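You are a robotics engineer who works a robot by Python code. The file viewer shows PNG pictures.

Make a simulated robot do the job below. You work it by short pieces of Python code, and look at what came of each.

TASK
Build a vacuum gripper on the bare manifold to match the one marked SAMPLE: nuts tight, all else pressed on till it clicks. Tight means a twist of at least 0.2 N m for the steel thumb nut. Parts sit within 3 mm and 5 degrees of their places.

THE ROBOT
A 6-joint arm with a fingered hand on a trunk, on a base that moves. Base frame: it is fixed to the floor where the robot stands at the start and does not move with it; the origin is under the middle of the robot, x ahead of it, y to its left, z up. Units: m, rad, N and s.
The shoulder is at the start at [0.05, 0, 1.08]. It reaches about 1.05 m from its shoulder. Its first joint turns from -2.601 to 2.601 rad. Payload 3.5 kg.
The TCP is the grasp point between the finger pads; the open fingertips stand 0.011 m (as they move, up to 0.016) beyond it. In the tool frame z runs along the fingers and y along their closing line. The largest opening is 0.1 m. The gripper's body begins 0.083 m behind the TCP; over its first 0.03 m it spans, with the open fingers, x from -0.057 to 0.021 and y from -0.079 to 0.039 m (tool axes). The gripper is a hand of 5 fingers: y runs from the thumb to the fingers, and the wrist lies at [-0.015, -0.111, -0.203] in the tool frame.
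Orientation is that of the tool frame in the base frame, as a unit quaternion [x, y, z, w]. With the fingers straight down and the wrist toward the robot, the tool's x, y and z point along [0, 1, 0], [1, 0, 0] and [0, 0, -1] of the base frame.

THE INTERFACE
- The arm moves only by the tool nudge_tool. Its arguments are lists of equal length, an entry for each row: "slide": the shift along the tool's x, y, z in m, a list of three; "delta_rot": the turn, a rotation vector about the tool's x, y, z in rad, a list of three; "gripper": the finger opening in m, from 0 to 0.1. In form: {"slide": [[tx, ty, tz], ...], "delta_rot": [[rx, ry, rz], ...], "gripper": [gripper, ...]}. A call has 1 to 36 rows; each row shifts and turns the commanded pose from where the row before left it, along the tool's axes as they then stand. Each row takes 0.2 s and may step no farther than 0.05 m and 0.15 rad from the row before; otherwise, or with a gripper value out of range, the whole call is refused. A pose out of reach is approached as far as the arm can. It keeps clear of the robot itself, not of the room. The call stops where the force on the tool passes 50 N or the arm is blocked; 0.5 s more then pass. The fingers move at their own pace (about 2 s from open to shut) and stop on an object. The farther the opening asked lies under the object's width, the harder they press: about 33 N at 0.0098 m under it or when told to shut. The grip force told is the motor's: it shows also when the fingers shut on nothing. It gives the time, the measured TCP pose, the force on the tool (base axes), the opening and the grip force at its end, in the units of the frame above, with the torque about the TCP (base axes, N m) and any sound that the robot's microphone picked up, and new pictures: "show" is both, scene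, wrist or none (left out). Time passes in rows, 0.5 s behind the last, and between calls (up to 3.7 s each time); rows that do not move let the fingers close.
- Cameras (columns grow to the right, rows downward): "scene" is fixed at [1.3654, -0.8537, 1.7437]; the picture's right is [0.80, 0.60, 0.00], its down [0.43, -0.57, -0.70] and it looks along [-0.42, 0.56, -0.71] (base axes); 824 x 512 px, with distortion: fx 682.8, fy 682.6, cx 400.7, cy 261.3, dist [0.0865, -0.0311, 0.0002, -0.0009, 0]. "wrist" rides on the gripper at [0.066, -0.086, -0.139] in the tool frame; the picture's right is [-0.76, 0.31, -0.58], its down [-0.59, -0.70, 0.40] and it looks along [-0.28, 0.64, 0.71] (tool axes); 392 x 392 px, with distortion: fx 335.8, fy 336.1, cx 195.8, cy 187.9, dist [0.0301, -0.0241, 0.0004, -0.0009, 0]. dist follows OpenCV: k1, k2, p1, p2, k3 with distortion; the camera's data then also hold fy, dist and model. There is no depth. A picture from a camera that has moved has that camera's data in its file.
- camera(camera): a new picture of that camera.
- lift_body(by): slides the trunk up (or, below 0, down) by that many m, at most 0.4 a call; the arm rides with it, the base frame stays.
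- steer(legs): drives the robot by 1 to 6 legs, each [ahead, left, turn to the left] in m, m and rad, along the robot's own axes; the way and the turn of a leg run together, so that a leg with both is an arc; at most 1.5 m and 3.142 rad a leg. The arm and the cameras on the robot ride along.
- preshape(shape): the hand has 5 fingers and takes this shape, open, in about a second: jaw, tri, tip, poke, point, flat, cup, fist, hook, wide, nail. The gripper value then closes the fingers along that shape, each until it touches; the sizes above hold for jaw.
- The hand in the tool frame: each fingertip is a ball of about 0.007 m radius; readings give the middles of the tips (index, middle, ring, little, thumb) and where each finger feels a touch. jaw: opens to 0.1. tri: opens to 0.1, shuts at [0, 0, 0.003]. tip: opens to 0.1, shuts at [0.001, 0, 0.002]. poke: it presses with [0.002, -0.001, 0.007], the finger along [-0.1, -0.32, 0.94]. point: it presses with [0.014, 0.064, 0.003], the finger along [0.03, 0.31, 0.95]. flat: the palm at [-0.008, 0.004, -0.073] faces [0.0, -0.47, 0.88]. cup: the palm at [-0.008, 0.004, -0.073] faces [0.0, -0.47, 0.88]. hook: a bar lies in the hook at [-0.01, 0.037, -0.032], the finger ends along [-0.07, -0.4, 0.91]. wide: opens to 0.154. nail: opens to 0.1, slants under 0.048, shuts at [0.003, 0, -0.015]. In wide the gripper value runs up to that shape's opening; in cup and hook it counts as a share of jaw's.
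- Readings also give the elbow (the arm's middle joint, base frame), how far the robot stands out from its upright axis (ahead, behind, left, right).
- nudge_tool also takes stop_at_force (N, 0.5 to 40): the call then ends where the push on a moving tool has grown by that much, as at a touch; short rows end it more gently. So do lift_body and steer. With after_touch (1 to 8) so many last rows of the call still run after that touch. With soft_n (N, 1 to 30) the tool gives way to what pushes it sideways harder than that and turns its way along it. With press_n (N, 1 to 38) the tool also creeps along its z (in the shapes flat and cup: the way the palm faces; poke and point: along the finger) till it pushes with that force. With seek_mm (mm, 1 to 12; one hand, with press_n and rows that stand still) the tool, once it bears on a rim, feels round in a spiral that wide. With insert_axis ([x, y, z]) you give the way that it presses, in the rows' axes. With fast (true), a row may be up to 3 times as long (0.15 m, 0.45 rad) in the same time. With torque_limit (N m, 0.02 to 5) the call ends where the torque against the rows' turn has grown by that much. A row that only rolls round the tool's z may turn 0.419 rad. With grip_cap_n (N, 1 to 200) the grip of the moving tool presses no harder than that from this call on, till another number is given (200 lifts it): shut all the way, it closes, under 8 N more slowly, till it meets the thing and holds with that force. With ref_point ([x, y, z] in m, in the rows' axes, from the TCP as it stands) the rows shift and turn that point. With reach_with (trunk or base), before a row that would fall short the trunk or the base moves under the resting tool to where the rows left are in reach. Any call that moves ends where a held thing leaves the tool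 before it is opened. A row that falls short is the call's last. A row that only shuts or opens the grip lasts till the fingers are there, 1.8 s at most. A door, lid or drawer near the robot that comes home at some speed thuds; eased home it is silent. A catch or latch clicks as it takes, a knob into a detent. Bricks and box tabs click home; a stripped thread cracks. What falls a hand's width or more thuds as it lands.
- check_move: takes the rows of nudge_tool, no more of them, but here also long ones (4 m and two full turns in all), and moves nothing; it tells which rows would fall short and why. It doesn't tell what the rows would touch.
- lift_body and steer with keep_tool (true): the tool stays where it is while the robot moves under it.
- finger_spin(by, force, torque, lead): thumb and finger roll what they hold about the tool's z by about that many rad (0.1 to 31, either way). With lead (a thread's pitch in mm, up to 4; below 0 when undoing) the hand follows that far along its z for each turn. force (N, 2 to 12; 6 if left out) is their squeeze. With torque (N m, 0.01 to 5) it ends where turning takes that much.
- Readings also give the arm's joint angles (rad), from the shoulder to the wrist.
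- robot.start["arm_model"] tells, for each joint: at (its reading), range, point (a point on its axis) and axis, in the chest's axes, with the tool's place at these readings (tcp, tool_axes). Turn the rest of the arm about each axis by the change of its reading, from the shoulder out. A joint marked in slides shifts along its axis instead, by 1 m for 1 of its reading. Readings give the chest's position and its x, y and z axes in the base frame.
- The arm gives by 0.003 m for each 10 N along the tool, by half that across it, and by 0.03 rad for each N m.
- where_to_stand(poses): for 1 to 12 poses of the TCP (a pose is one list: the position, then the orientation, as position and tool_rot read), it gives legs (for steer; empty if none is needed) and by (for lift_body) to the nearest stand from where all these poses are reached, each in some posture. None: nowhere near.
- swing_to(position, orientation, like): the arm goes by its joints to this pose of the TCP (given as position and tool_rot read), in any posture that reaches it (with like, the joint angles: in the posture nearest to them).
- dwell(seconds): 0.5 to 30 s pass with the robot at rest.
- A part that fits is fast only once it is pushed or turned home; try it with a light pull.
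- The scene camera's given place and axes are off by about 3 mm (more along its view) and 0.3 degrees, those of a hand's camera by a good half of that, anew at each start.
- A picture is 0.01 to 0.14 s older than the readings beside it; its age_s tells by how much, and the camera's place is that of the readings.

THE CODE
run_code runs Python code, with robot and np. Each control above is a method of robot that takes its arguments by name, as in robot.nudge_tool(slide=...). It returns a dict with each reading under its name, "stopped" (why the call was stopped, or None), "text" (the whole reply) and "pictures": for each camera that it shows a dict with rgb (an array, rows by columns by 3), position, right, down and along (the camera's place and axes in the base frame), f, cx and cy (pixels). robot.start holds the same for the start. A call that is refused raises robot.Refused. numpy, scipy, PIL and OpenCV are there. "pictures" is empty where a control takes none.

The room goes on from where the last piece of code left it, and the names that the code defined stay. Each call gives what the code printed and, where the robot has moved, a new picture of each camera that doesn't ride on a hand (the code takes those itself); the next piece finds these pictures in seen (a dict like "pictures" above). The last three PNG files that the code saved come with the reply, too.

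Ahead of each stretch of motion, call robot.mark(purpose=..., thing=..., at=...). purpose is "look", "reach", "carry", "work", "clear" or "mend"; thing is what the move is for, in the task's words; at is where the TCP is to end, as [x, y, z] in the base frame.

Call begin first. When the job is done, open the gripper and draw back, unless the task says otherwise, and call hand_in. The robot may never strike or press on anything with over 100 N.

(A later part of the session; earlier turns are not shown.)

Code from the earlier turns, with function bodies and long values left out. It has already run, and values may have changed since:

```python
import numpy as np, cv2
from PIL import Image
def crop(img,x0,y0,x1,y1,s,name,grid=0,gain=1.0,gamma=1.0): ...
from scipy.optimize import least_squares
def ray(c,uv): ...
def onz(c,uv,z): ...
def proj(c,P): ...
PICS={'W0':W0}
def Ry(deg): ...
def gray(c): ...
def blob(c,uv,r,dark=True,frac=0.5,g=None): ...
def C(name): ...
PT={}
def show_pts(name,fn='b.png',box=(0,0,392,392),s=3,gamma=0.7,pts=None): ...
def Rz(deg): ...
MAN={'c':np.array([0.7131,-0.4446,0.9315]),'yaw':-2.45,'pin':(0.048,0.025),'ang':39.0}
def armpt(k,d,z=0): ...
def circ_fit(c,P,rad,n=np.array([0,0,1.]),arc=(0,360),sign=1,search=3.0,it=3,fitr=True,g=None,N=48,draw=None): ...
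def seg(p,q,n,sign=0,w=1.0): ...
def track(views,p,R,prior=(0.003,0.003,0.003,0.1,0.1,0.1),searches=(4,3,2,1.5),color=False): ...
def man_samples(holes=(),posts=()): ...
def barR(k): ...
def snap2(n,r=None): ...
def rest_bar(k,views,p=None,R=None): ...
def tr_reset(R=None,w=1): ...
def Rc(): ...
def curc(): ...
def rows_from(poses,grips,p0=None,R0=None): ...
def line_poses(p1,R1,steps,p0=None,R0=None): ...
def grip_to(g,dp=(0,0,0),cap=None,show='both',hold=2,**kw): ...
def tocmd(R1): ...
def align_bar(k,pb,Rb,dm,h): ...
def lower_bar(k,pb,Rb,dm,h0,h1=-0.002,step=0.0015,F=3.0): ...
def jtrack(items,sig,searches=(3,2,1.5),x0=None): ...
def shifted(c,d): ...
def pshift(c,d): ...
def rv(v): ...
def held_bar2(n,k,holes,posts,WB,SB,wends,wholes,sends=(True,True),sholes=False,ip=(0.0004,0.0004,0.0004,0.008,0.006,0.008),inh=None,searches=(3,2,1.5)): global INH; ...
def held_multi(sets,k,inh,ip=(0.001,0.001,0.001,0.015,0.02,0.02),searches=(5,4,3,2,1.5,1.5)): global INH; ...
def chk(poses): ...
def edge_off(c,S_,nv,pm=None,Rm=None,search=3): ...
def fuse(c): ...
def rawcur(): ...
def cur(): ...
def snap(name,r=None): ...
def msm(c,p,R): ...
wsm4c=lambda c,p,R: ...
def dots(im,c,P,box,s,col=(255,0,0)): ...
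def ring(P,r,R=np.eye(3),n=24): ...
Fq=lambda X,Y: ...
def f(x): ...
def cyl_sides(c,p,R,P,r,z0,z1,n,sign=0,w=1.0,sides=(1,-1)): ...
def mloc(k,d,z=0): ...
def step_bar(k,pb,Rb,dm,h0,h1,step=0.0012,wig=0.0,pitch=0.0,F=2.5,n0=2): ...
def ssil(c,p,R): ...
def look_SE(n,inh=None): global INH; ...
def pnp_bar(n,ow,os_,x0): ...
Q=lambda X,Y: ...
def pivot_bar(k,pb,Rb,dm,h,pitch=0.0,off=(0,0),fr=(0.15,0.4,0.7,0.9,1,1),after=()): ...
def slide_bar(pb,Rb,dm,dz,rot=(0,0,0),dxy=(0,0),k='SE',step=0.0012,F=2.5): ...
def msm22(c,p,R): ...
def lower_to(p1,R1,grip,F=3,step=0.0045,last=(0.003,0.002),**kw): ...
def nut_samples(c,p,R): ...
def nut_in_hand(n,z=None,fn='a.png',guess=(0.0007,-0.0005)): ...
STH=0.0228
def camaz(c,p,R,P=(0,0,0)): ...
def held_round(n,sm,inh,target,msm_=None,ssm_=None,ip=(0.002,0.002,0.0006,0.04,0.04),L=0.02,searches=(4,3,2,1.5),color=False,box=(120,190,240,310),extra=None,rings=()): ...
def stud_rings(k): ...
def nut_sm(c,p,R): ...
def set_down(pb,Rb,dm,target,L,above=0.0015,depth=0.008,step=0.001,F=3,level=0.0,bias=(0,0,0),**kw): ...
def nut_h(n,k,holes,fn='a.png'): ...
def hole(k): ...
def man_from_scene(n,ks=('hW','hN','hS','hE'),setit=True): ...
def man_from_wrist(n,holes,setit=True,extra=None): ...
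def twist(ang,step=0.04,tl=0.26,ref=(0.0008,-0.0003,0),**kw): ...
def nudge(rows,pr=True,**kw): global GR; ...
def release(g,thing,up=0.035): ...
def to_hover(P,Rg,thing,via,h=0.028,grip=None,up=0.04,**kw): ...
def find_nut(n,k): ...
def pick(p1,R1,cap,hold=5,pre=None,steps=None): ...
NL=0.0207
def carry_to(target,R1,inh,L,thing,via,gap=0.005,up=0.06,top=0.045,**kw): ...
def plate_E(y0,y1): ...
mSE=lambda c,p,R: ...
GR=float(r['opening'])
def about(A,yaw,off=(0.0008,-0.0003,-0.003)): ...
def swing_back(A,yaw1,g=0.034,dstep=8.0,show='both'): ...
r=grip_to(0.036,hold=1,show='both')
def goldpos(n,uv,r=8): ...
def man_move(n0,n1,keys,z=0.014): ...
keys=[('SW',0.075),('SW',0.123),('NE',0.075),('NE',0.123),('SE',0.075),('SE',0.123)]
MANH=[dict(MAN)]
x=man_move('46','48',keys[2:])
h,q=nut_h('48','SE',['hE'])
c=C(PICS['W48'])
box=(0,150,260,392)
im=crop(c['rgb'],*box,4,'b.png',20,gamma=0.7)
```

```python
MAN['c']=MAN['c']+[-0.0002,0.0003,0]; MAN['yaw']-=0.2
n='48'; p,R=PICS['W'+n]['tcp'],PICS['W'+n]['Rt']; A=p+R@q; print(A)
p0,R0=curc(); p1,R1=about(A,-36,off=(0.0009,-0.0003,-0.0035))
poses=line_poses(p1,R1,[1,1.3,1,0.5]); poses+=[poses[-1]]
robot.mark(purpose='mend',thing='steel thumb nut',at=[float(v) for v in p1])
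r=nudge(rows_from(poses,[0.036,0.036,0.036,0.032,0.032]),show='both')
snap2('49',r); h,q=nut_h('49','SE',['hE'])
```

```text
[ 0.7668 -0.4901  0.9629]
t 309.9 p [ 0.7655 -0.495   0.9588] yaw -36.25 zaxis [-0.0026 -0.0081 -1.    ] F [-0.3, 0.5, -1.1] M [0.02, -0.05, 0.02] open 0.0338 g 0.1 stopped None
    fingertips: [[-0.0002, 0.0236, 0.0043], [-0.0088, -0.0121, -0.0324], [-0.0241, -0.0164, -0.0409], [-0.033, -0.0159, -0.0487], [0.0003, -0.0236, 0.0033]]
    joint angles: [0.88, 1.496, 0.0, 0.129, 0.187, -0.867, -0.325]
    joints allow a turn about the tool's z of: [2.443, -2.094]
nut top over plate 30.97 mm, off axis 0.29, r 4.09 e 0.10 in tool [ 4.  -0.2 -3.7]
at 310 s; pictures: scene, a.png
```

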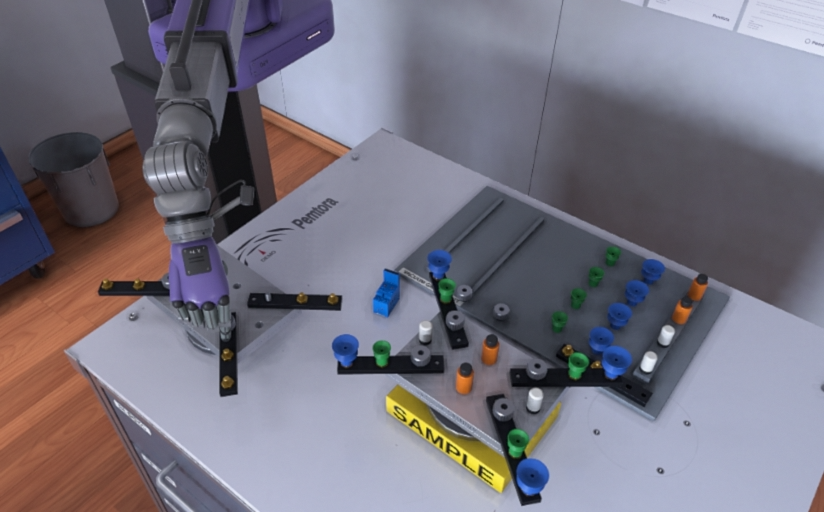

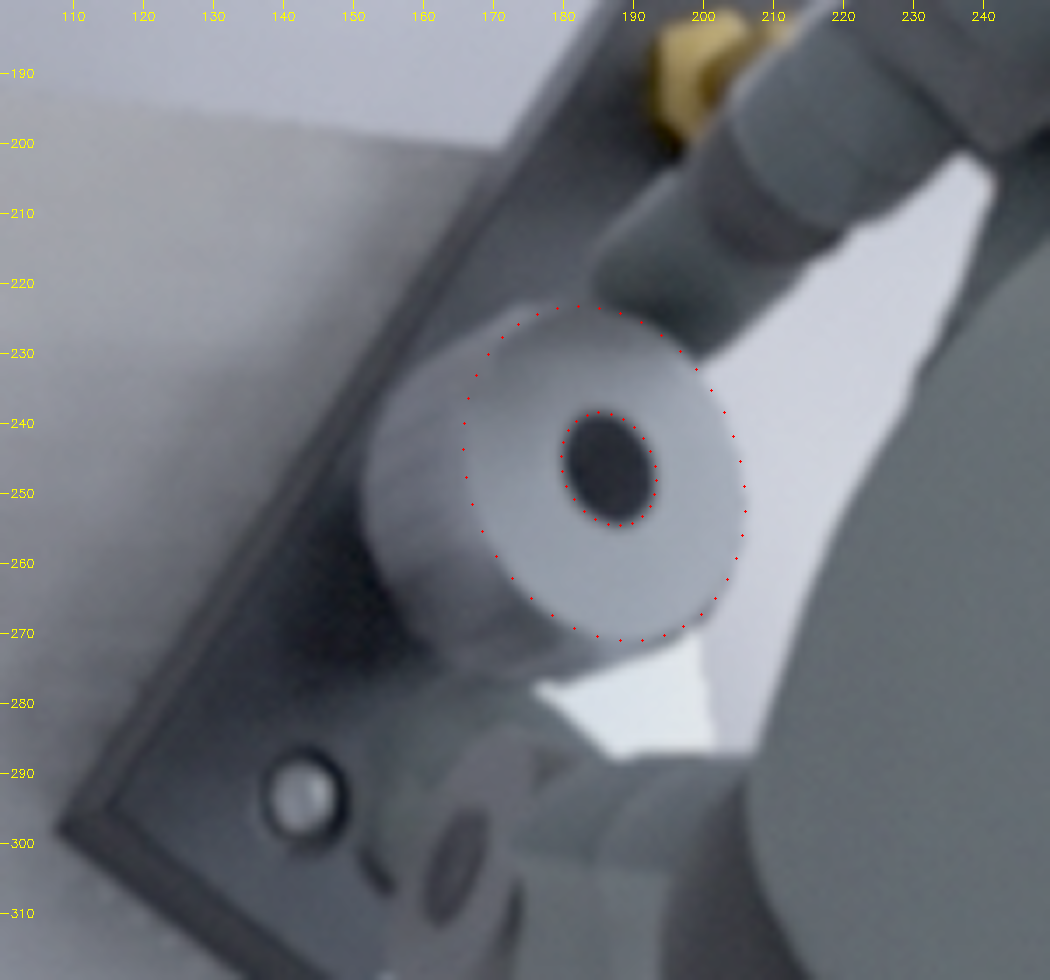

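```python
p0,R0=curc(); R=cur()[1]
dp=R@(q-np.array([0.0012,-0.0003,-0.0035])); print(dp)
R1=Rz(-5)@R0
poses=line_poses(p0+dp,R1,[1,1]); poses+=[poses[-1]]
r=nudge(rows_from(poses,[0.032]*3),show='both')
snap2('50',r); h,q=nut_h('50','SE',['hE'])
```

```text
[0.0018 0.0022 0.0002]
t 310.8 p [ 0.7669 -0.4922  0.9601] yaw -41.23 zaxis [-0.003  -0.0079 -1.    ] F [0.3, 0.1, -0.5] M [0.0, 0.01, 0.01] open 0.0356 g 0.1 stopped None
    fingertips: [[-0.0002, 0.0236, 0.0043], [-0.0088, -0.0121, -0.0324], [-0.0241, -0.0164, -0.0409], [-0.033, -0.0159, -0.0487], [0.0002, -0.0245, 0.0034]]
    joint angles: [0.86, 1.496, 0.0, 0.126, 0.105, -0.853, -0.183]
    joints allow a turn about the tool's z of: [2.443, -2.269]
nut top over plate 31.30 mm, off axis 0.32, r 4.08 e 0.10 in tool [ 1.6 -0.3 -3.5]
at 311 s; pictures: scene, a.png
```

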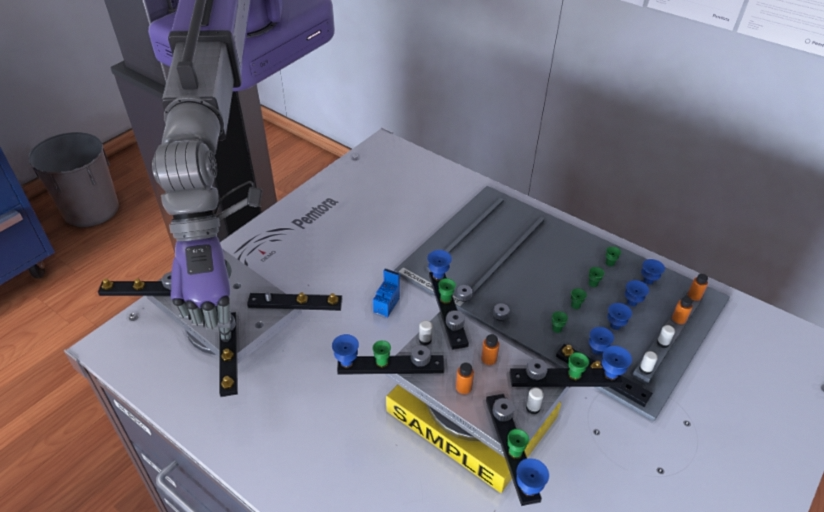

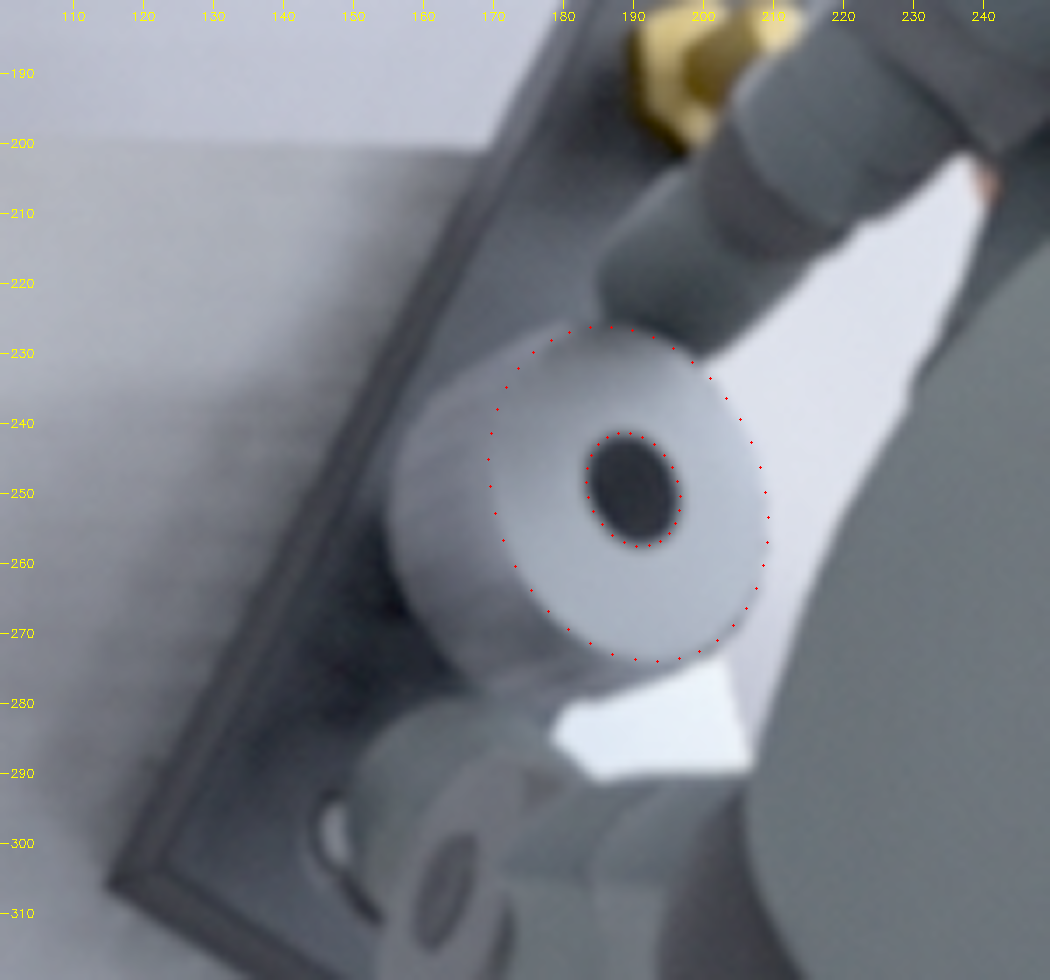

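```python
robot.mark(purpose='work',thing='steel thumb nut',at=[float(v) for v in cur()[0]])
r=grip_to(0.0,cap=29,hold=5,show='none')
def twist2(ang,step=0.035,tl=0.25,ref=(0.0012,-0.0003,0),**kw):
    n=int(np.ceil(abs(ang)/step-1e-6)); ax=Rc().T@[0,0,-1.]
    rows=dict(slide=[[0,0,0]]*n,delta_rot=[[float(v) for v in ax*ang/n]]*n,gripper=[GR]*n)
    return nudge(rows,ref_point=list(map(float,ref)),torque_limit=tl,show='none',**kw)
r=twist2(0.7); RT=r
if r['stopped']:
    r=release(0.037,'steel thumb nut')
snap2('51'); h,q=nut_h('51','SE',['hE'])
```

```text
t 313.7 p [ 0.7668 -0.4918  0.96  ] yaw -41.23 zaxis [-0.003  -0.0079 -1.    ] F [-1.0, -1.6, -0.4] M [-0.04, -0.02, -0.05] open 0.0184 g 28.9 stopped None
    mean force: [-0.31, 0.12, -0.07]
    fingertips: [[0.0007, 0.016, 0.0034], [-0.0078, -0.0163, -0.0472], [-0.023, -0.0198, -0.0553], [-0.0324, -0.0166, -0.0634], [0.0004, -0.0171, 0.0023]]
    touch: [[0.0014, 0.0128, 0.0029], -, -, -, [-0.0002, -0.013, 0.0028]]
    joint angles: [0.859, 1.496, 0.0, 0.126, 0.103, -0.853, -0.182]
    joints allow a turn about the tool's z of: [2.443, -2.269]
t 318.1 p [ 0.7668 -0.4905  0.96  ] yaw -81.28 zaxis [-0.0017 -0.0041 -1.    ] F [-3.4, 0.2, 0.6] M [-0.01, -0.02, 0.07] open 0.0184 g 29.1 stopped None
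    fingertips: [[-0.0002, 0.0154, 0.0024], [-0.0081, -0.0161, -0.0487], [-0.023, -0.0198, -0.0553], [-0.0324, -0.0166, -0.0634], [0.0004, -0.0171, 0.0023]]
    touch: [[0.0001, 0.0129, 0.0033], -, -, -, [0.0002, -0.0131, 0.002]]
    joint angles: [0.735, 1.496, 0.0, 0.136, -0.468, -1.019, 0.834]
    joints allow a turn about the tool's z of: [1.745, -2.967]
nut top over plate 31.11 mm, off axis 0.21, r 4.07 e 0.13 in tool [ 1.6 -0.3 -3.9]
at 318 s; pictures: scene, a.png
```

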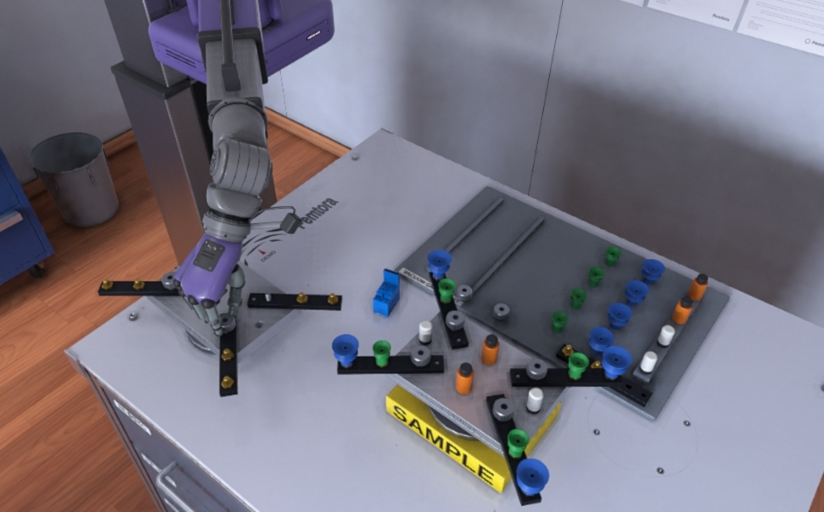

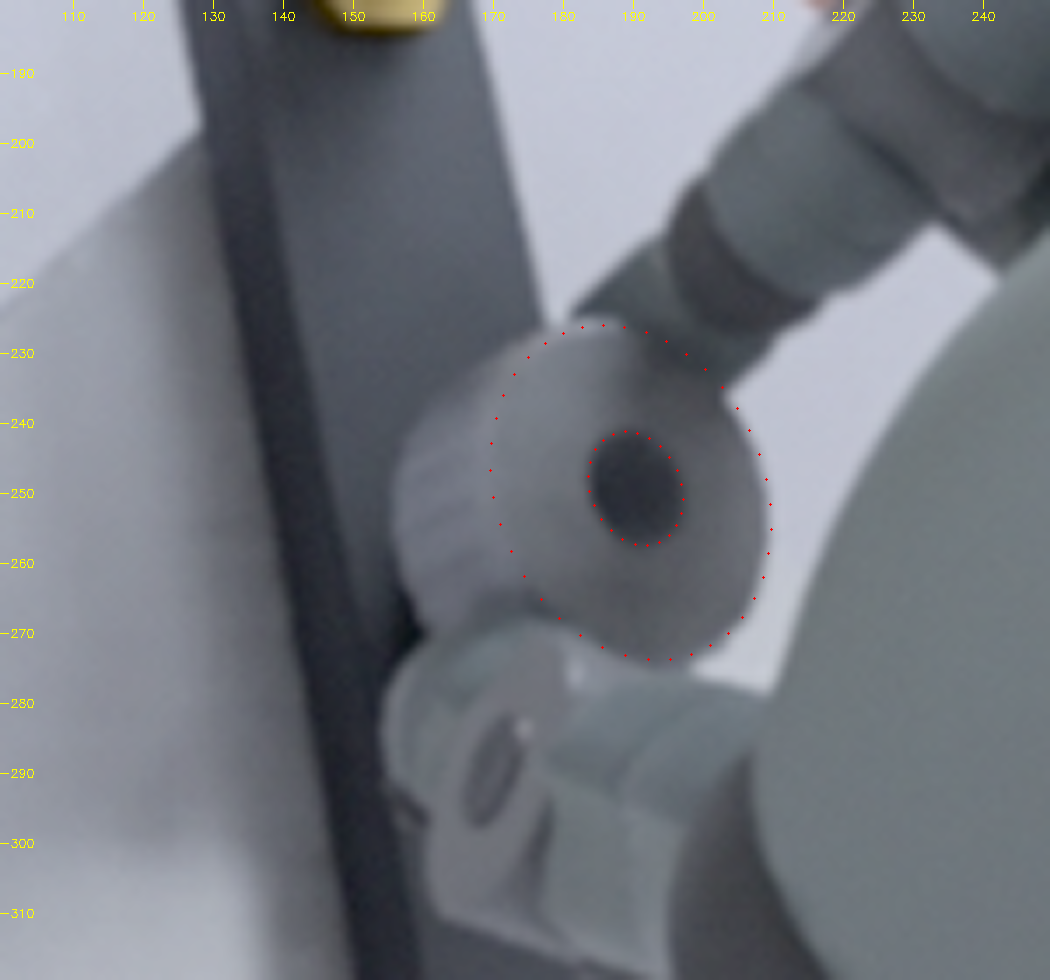

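```python
r=twist2(1.1,tl=0.22,ref=(0.001,-0.0003,0)); RT=r
if r['stopped'] and (r['moment'][2]>0.23 or np.linalg.norm(r['ft_force'])>7):
    r=release(0.037,'steel thumb nut')
snap2('52'); h,q=nut_h('52','SE',['hE'])
```

```text
t 323.8 p [ 0.7664 -0.4901  0.9599] yaw -117.07 zaxis [-0.0019  0.0005 -1.    ] F [-0.7, -2.2, 0.1] M [-0.02, 0.0, 0.31] open 0.0167 g 29.1 stopped stopped in row 19: the torque grew by the amount asked; the commanded pose is now the measured one
    fingertips: [[0.0012, 0.0155, 0.0026], [-0.0081, -0.0161, -0.0487], [-0.023, -0.0198, -0.0553], [-0.0324, -0.0166, -0.0634], [0.0011, -0.0183, 0.002]]
    touch: [[-0.0002, 0.0118, 0.0026], -, -, -, [0.0004, -0.013, 0.0021]]
    joint angles: [0.668, 1.503, 0.0, 0.188, -0.644, -1.398, 1.452]
    joints allow a turn about the tool's z of: [1.047, -3.491]
    stopped in row 19: the torque grew by the amount asked; the commanded pose is now the measured one
t 326.2 p [ 0.7665 -0.4907  0.9603] yaw -117.43 zaxis [-0.0039  0.0009 -1.    ] F [0.2, 0.7, -0.1] M [0.03, -0.01, 0.01] open 0.039 g 0.0 stopped None
    mean force: [-0.24, -0.45, -0.05]
    fingertips: [[-0.0003, 0.0248, 0.004], [-0.0088, -0.0121, -0.033], [-0.0246, -0.0162, -0.0406], [-0.0335, -0.0159, -0.0486], [-0.0004, -0.0272, 0.0024]]
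    joint angles: [0.668, 1.503, 0.0, 0.19, -0.644, -1.405, 1.459]
    joints allow a turn about the tool's z of: [1.047, -3.491]
nut top over plate 31.90 mm, off axis 0.07, r 4.12 e 0.17 in tool [ 1.5 -1.1 -3.8]
at 326 s; pictures: scene, a.png
```

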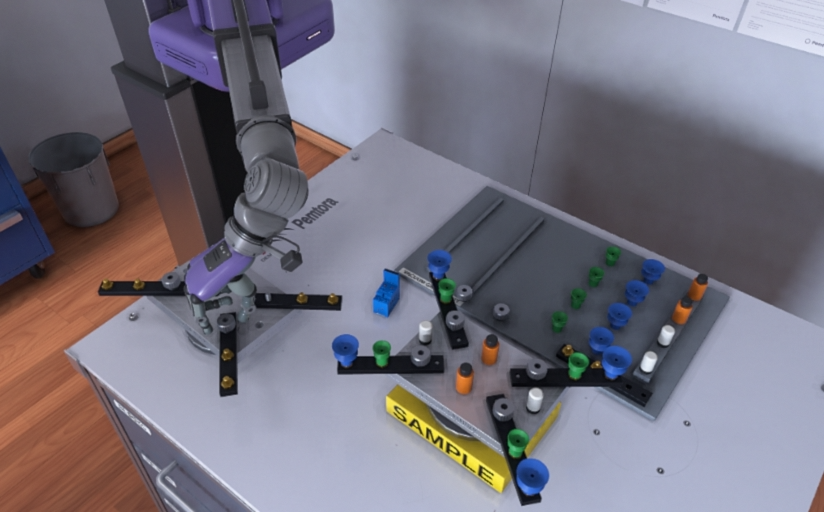

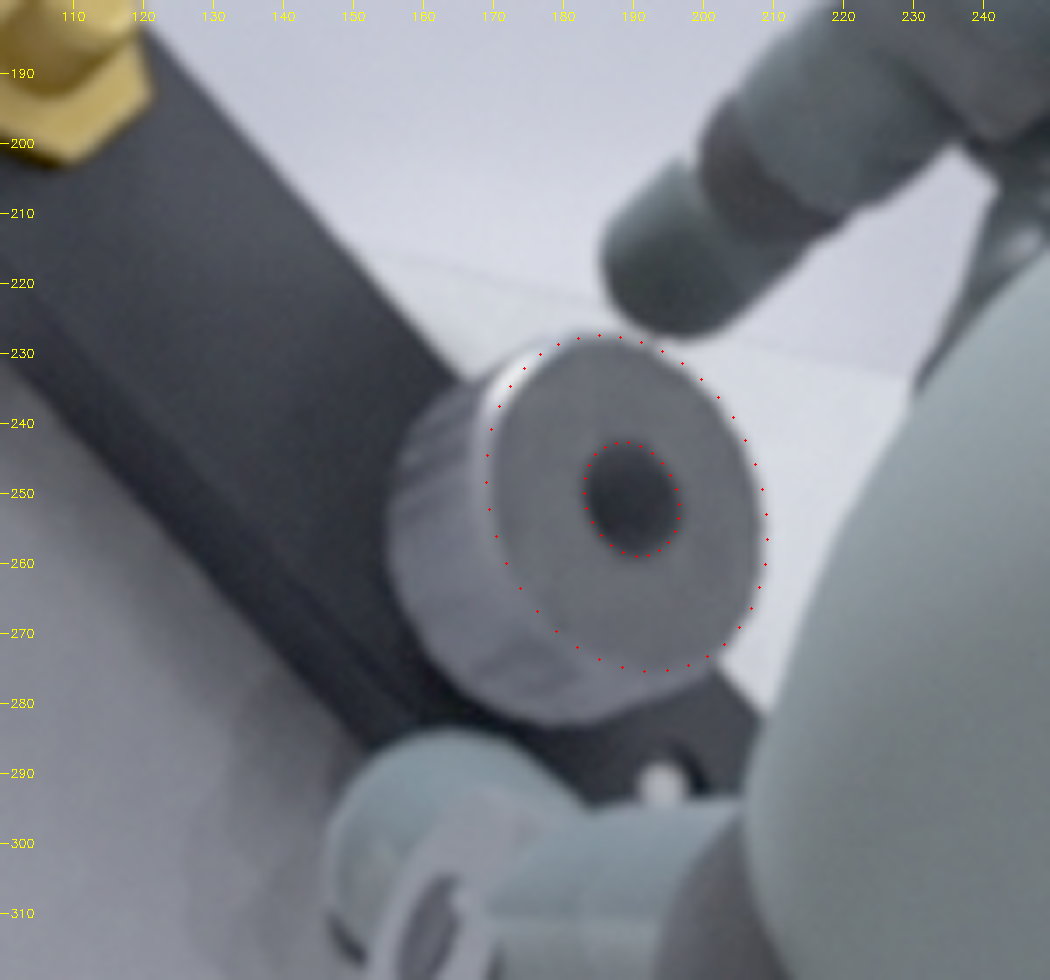

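```python
Rg=tocmd(Ry(-42))
r=to_hover(PT['n4'],Rg,'steel thumb nut',[((0.87,-0.30,1.06),tocmd(Ry(-75))),((1.045,-0.182,1.06),Rg)],grip=0.037,up=0.05)
snap2('53',r); Pn=find_nut('53','n4')
show_pts('W53' if False else PICS['W53'],pts={'n4':Pn,'n3':PT['n3']})
```

```text
t 331.0 p [ 1.0582 -0.178   0.9273] yaw -41.84 zaxis [ 0.  0. -1.] F [0.6, -0.1, 0.2] M [0.0, -0.01, 0.05] open 0.039 g 0.1 stopped None
    fingertips: [[-0.0003, 0.0248, 0.004], [-0.0088, -0.0121, -0.033], [-0.0246, -0.0162, -0.0406], [-0.0335, -0.0159, -0.0486], [-0.0004, -0.0272, 0.0024]]
    joint angles: [0.208, 1.461, 0.0, 0.225, -0.386, -0.918, 0.672]
    joints allow a turn about the tool's z of: [1.222, -1.92]
nut seen at [ 1.0574 -0.1757  0.899 ] off [-1.   0.3  0. ] r 4.15 e 0.07
at 331 s; pictures: scene, b.png
```

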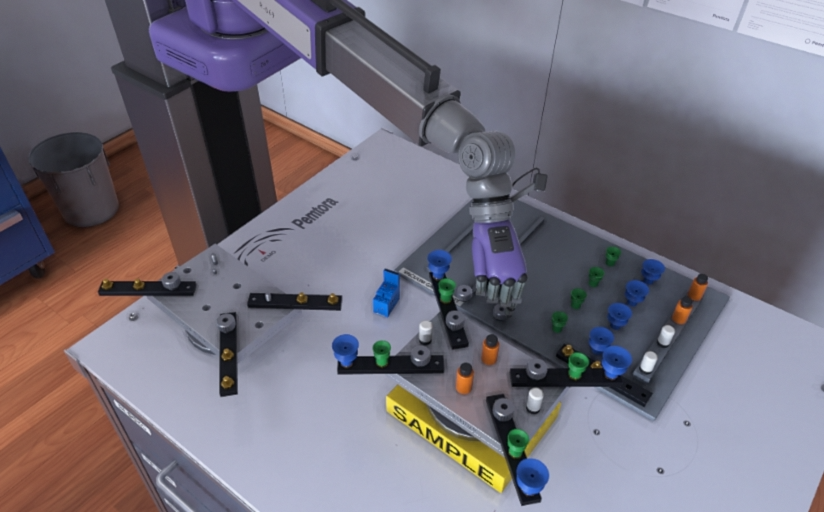

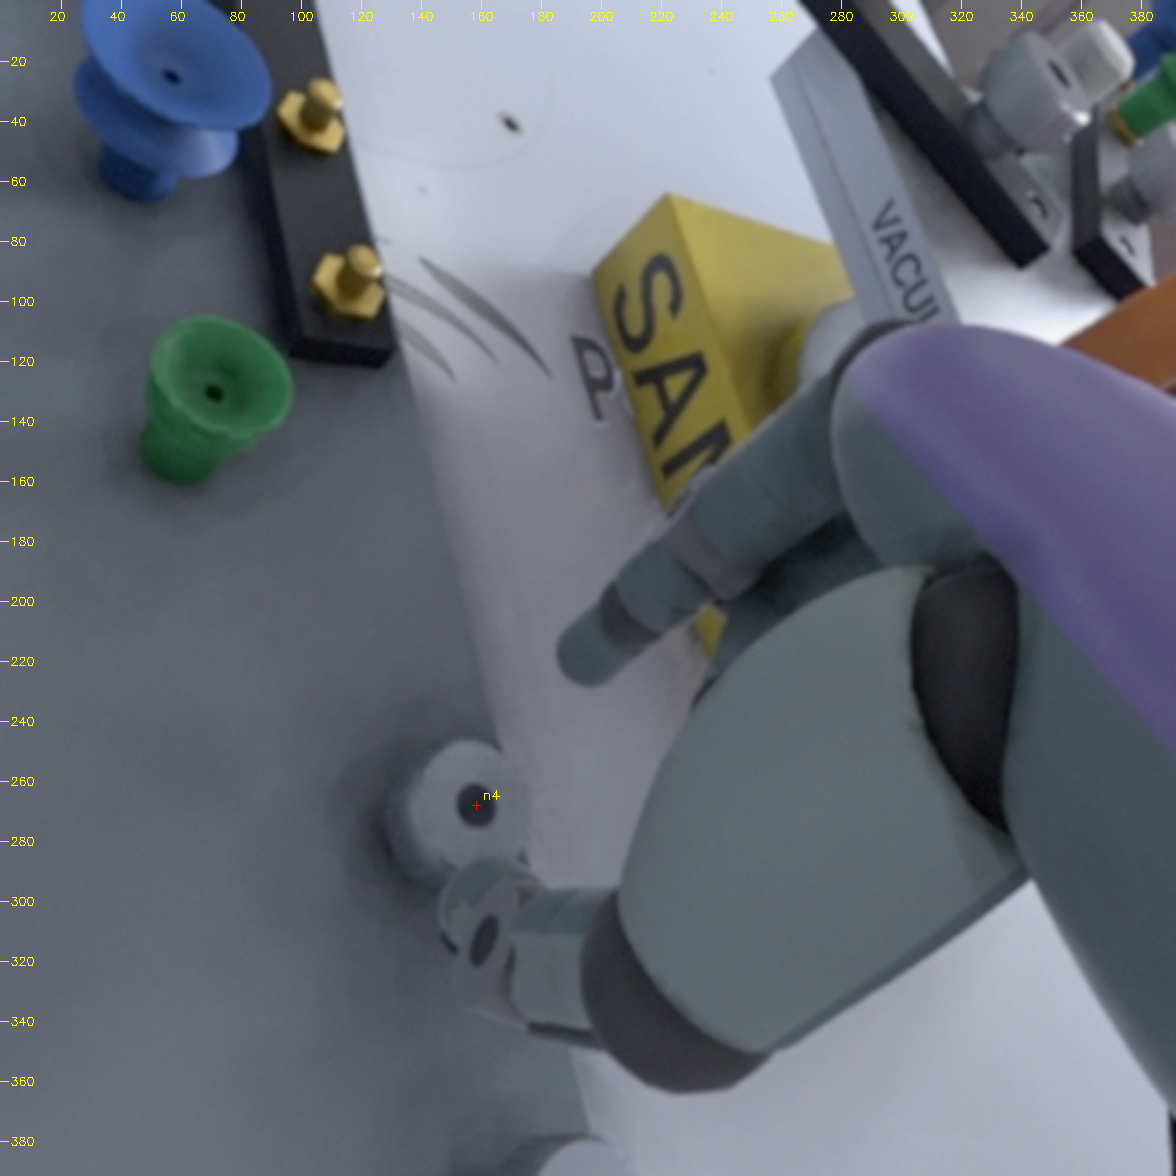

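```python
man_from_scene('53')
R=Rc()
r=pick(Pn+[0,0,-0.003]-R@[0.0006,0,0],R,15,hold=3)
snap2('54',r); z=cur()[0][2]-Pn[2]; print('z',z)
q=nut_in_hand('54',z=z)
```

```text
manifold [ 0.7043 -0.4464 -3.7646] moved [ 0.3 -0.3] 0.17 res [ 0.  -0.   0.1 -0.2  0.1  0.2 -0.2 -0. ]
t 334.2 p [ 1.0549 -0.1762  0.8969] yaw -41.84 zaxis [ 0.  0. -1.] F [0.3, 0.1, -0.1] M [0.03, 0.03, 0.01] open 0.0199 g 6.9 stopped None
    mean force: [-0.03, 0.04, 0.19]
    fingertips: [[0.0004, 0.017, 0.0041], [-0.0081, -0.0163, -0.0419], [-0.0233, -0.0192, -0.0497], [-0.0304, -0.0177, -0.0605], [0.0007, -0.019, 0.0035]]
    touch: [[0.0011, 0.0132, 0.0037], -, -, -, [-0.0004, -0.0127, 0.003]]
    joint angles: [0.206, 1.415, 0.0, 0.225, -0.401, -0.878, 0.696]
    joints allow a turn about the tool's z of: [1.222, -1.745]
z -0.0024780007589308983
hole [ 1.6   0.18 -2.48] r 4.18 e 0.11 rim [ 1.49  0.04 -2.48] r 12.01 e 0.28
at 334 s; pictures: scene, a.png
```

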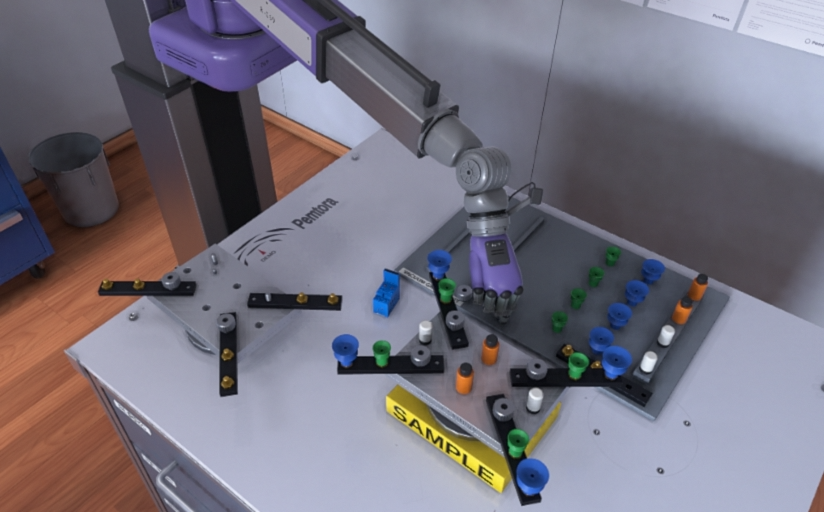

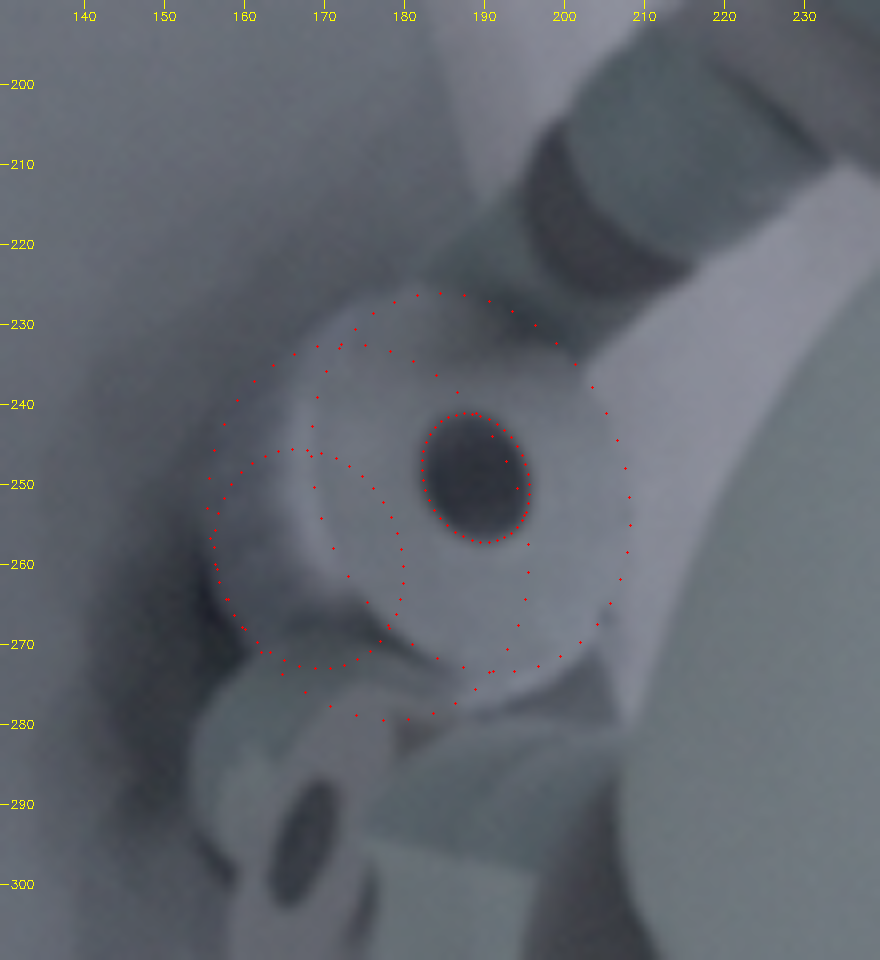

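```python
NH=(q,np.diag([1.,-1,-1])); tg=armpt('NE',0.0228,STH); R1=tocmd(Ry(-35)); R0=Rc()
r=carry_to(tg,R1,NH,NL,'steel thumb nut',[((1.045,-0.182,1.065),R0),((0.89,-0.29,1.06),R1)],up=0.08)
snap2('55',r)
c=C(PICS['W55']); box=(0,100,300,392); im=crop(c['rgb'],*box,4,'b.png',20,gamma=0.7)
for P,rr in stud_rings('NE')+[(hole('hE'),0.0064),(hole('hN'),0.0064),(armpt('NE',0.075,0.013),0.008),(armpt('NE',0,0.01),0.003)]: dots(im,c,ring(P,rr),box,4)
Image.fromarray(im).save('b.png')
```

```text
t 338.8 p [ 0.7721 -0.4106  0.9776] yaw -34.97 zaxis [ 0.  0. -1.] F [0.8, 0.5, -0.4] M [0.02, 0.01, -0.04] open 0.0206 g 6.9 stopped None
    fingertips: [[0.0011, 0.0155, 0.0028], [-0.0081, -0.0152, -0.0492], [-0.0231, -0.02, -0.0548], [-0.0323, -0.0173, -0.0626], [0.0004, -0.0187, 0.003]]
    touch: [[0.0011, 0.0116, 0.0035], -, -, -, [0.0, -0.0134, 0.0027]]
    joint angles: [0.778, 1.52, 0.0, 0.073, 0.134, -0.885, -0.222]
    joints allow a turn about the tool's z of: [2.443, -2.094]
at 339 s; pictures: scene, b.png
```

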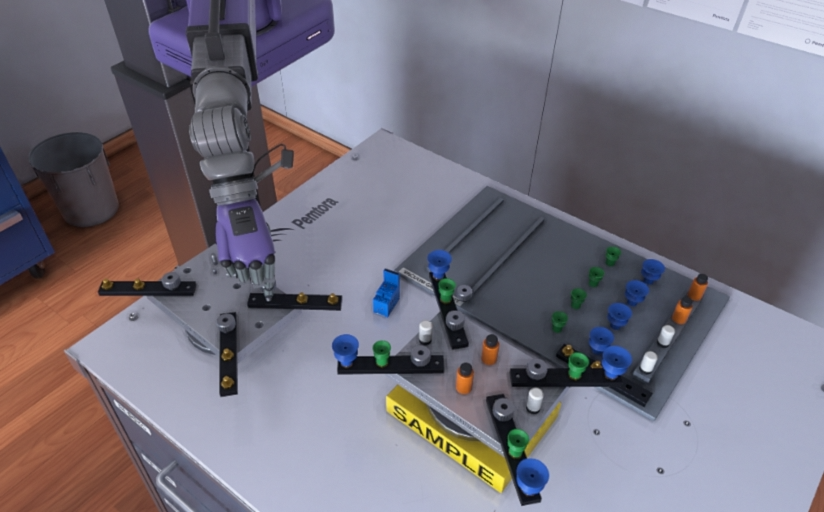

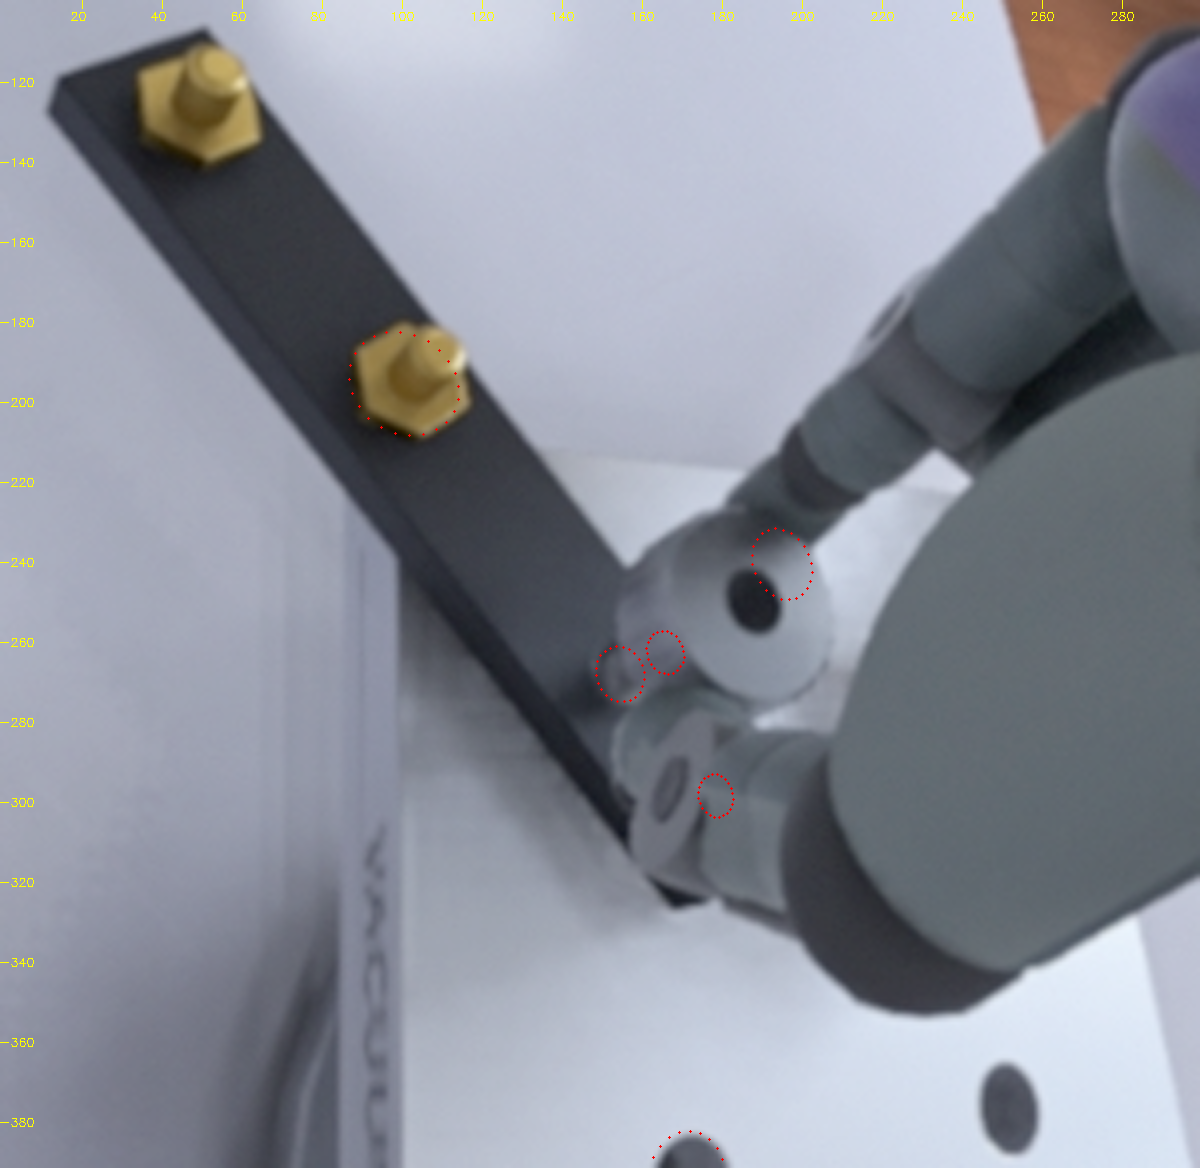

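```python
mNE=lambda c,p,R:man_samples(['hS'])(c,p,R)+seg((0.105,0.022,0),(0.105,0.045,0),10,w=0.7)+seg((0.015,0.07,0),(0.06,0.07,0),14,w=0.7)
pb,Rb,dm,NH=held_round('55',nut_sm,NH,tg,msm_=mNE,L=NL,rings=stud_rings('NE'))
```

```text
hand offset [ 0.4  0.5 -0.3] in hand [ 2.  -0.4 -2.4] tilt in hand [ 0.1 -0.9  0. ] sd [ 0.3  0.4  0.5 26.2 22.9]
lower end - target mm [0.59 2.25 4.1 ] axis [0.008 0.013 1.   ]
at 339 s; pictures: a.png, b.png
```

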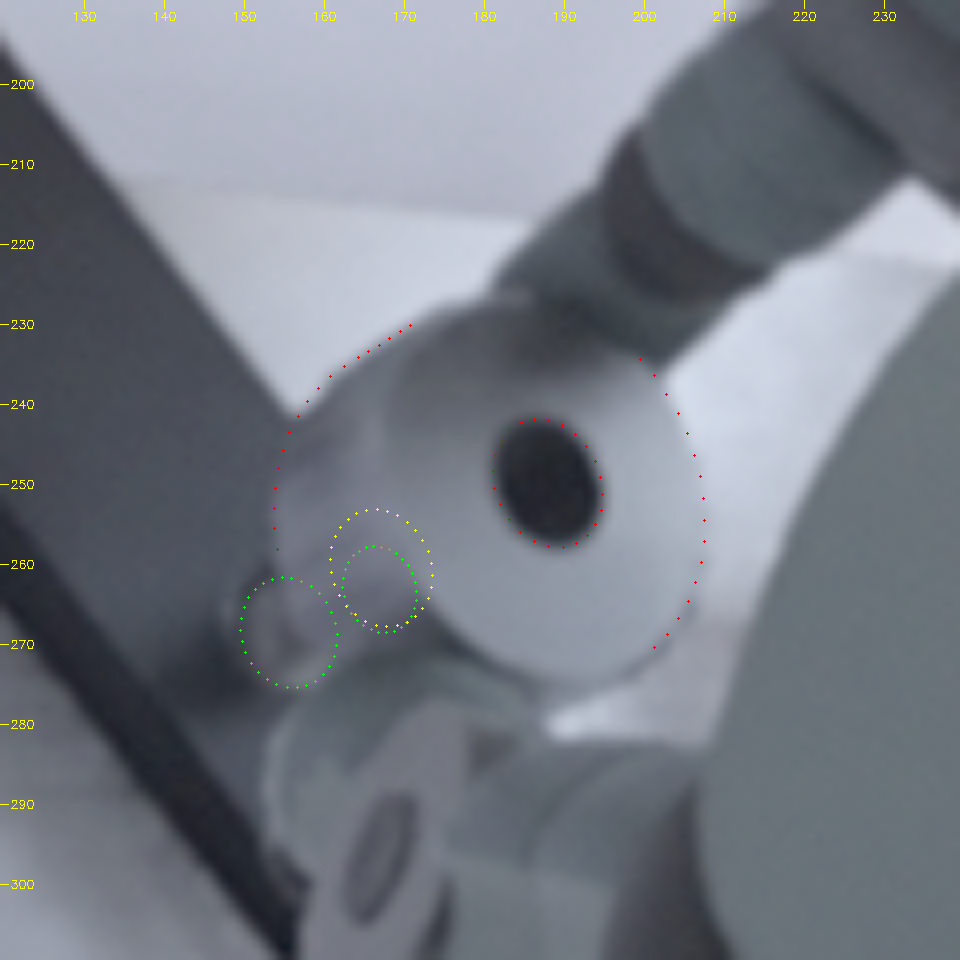

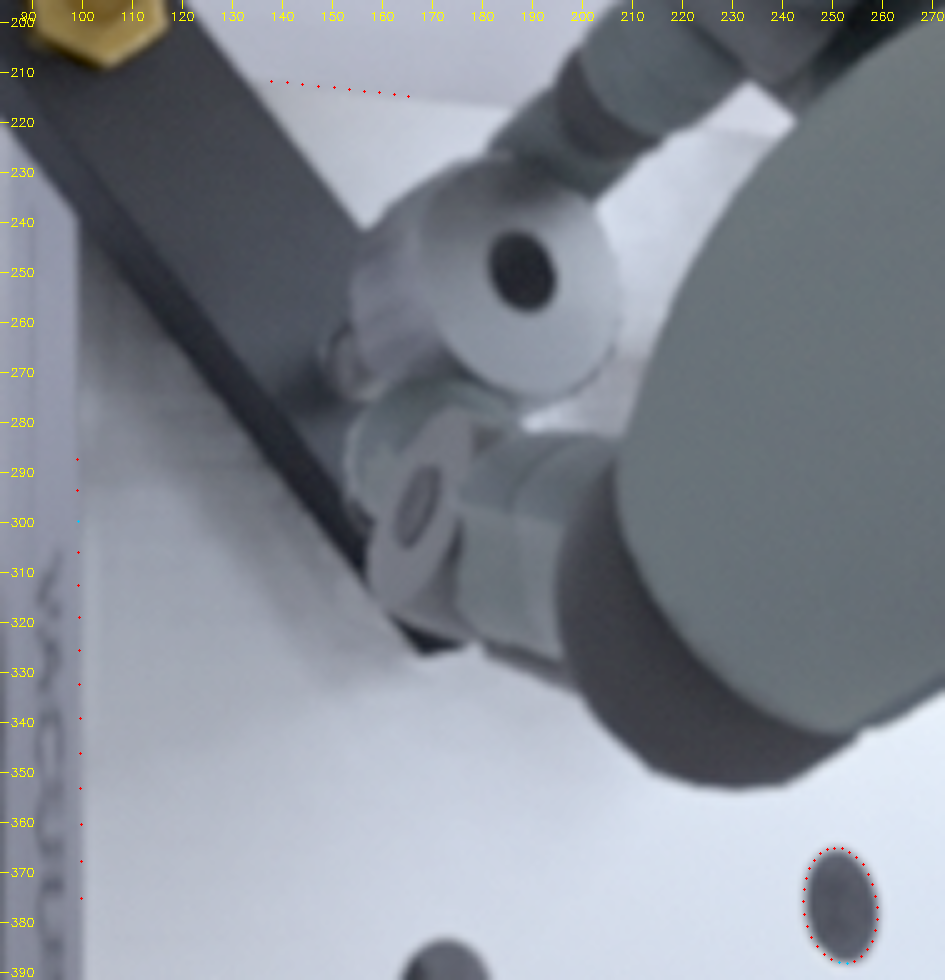

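```python
r=set_down(pb,Rb,dm,tg,NL,bias=(0.0002,0.0003,0))
snap2('56',r)
def nut_h2(n,k,msm,fn='a.png',h0=None):
    c=C(PICS['W'+n]); pm,Rm,im_=track([(c,msm)],MAN['c'],Rz(MAN['yaw']),prior=(0.002,0.002,0.0005,0.0005,0.0005,0.003)); c=shifted(c,-(pm-MAN['c'])); best=None; g=gray(c)
    for h in np.arange(0.028,0.047,0.002):
        try: P,rad,e=circ_fit(c,armpt(k,0.0228,h),0.0041,search=2.5,it=3)
        except Exception: continue
        u,v=proj(c,P)[0]; sc=e+abs(rad-0.0041)*1000+g[int(round(v)),int(round(u))]/100
        if np.isfinite(sc) and (best is None or sc<best[0]): best=(sc,P,rad,e)
    o,d=ray(c,proj(c,best[1])[0]); A=armpt(k,0.0228); t=((A-o)[:2]@d[:2])/(d[:2]@d[:2]); Q=o+d*t
    p,R=PICS['W'+n]['tcp']-(pm-MAN['c']),PICS['W'+n]['Rt']
    print('man off',np.round((pm-MAN['c'])*1000,1),'nut top over plate %.2f mm, off axis %.2f, r %.2f e %.2f'%((Q[2]-A[2])*1000,np.linalg.norm((Q-A)[:2])*1000,best[2]*1000,best[3]),'in tool',np.round(R.T@(Q-p)*1000,1))
    box=(100,180,250,320); im=crop(c['rgb'],*box,7,fn,10,gamma=0.6); dots(im,c,ring(Q,0.0041),box,7); dots(im,c,ring(Q,0.0121,n=40),box,7); Image.fromarray(im).save(fn)
    return Q[2]-A[2],R.T@(Q-p)
h,q=nut_h2('56','NE',mNE)
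```

```text
tcp z with the lower end at the target 0.9735
t 342.0 p [ 0.7722 -0.4134  0.9653] yaw -34.97 zaxis [ 0.  0. -1.] F [-1.2, 1.5, -1.0] M [0.0, -0.01, 0.01] open 0.0263 g 9.8 stopped stopped in row 12: the force on the tool changed by as much as was asked; the commanded pose now lies on the row's line, as far along as the tool got
    fingertips: [[0.0011, 0.0155, 0.0028], [-0.0081, -0.0152, -0.0492], [-0.0231, -0.02, -0.0548], [-0.0323, -0.0173, -0.0626], [0.0006, -0.0189, 0.0021]]
    touch: [[0.002, 0.0118, 0.0035], -, -, -, [0.0002, -0.014, 0.0018]]
    joint angles: [0.785, 1.497, 0.0, 0.075, 0.141, -0.864, -0.234]
    joints allow a turn about the tool's z of: [2.443, -2.269]
    stopped in row 12: the force on the tool changed by as much as was asked; the commanded pose now lies on the row's line, as far along as the tool got
man off [-0.2 -0.1 -0.4] nut top over plate 35.40 mm, off axis 0.26, r 4.12 e 0.11 in tool [ 2.9 -0.2 -2.3]
at 342 s; pictures: scene, a.png
```

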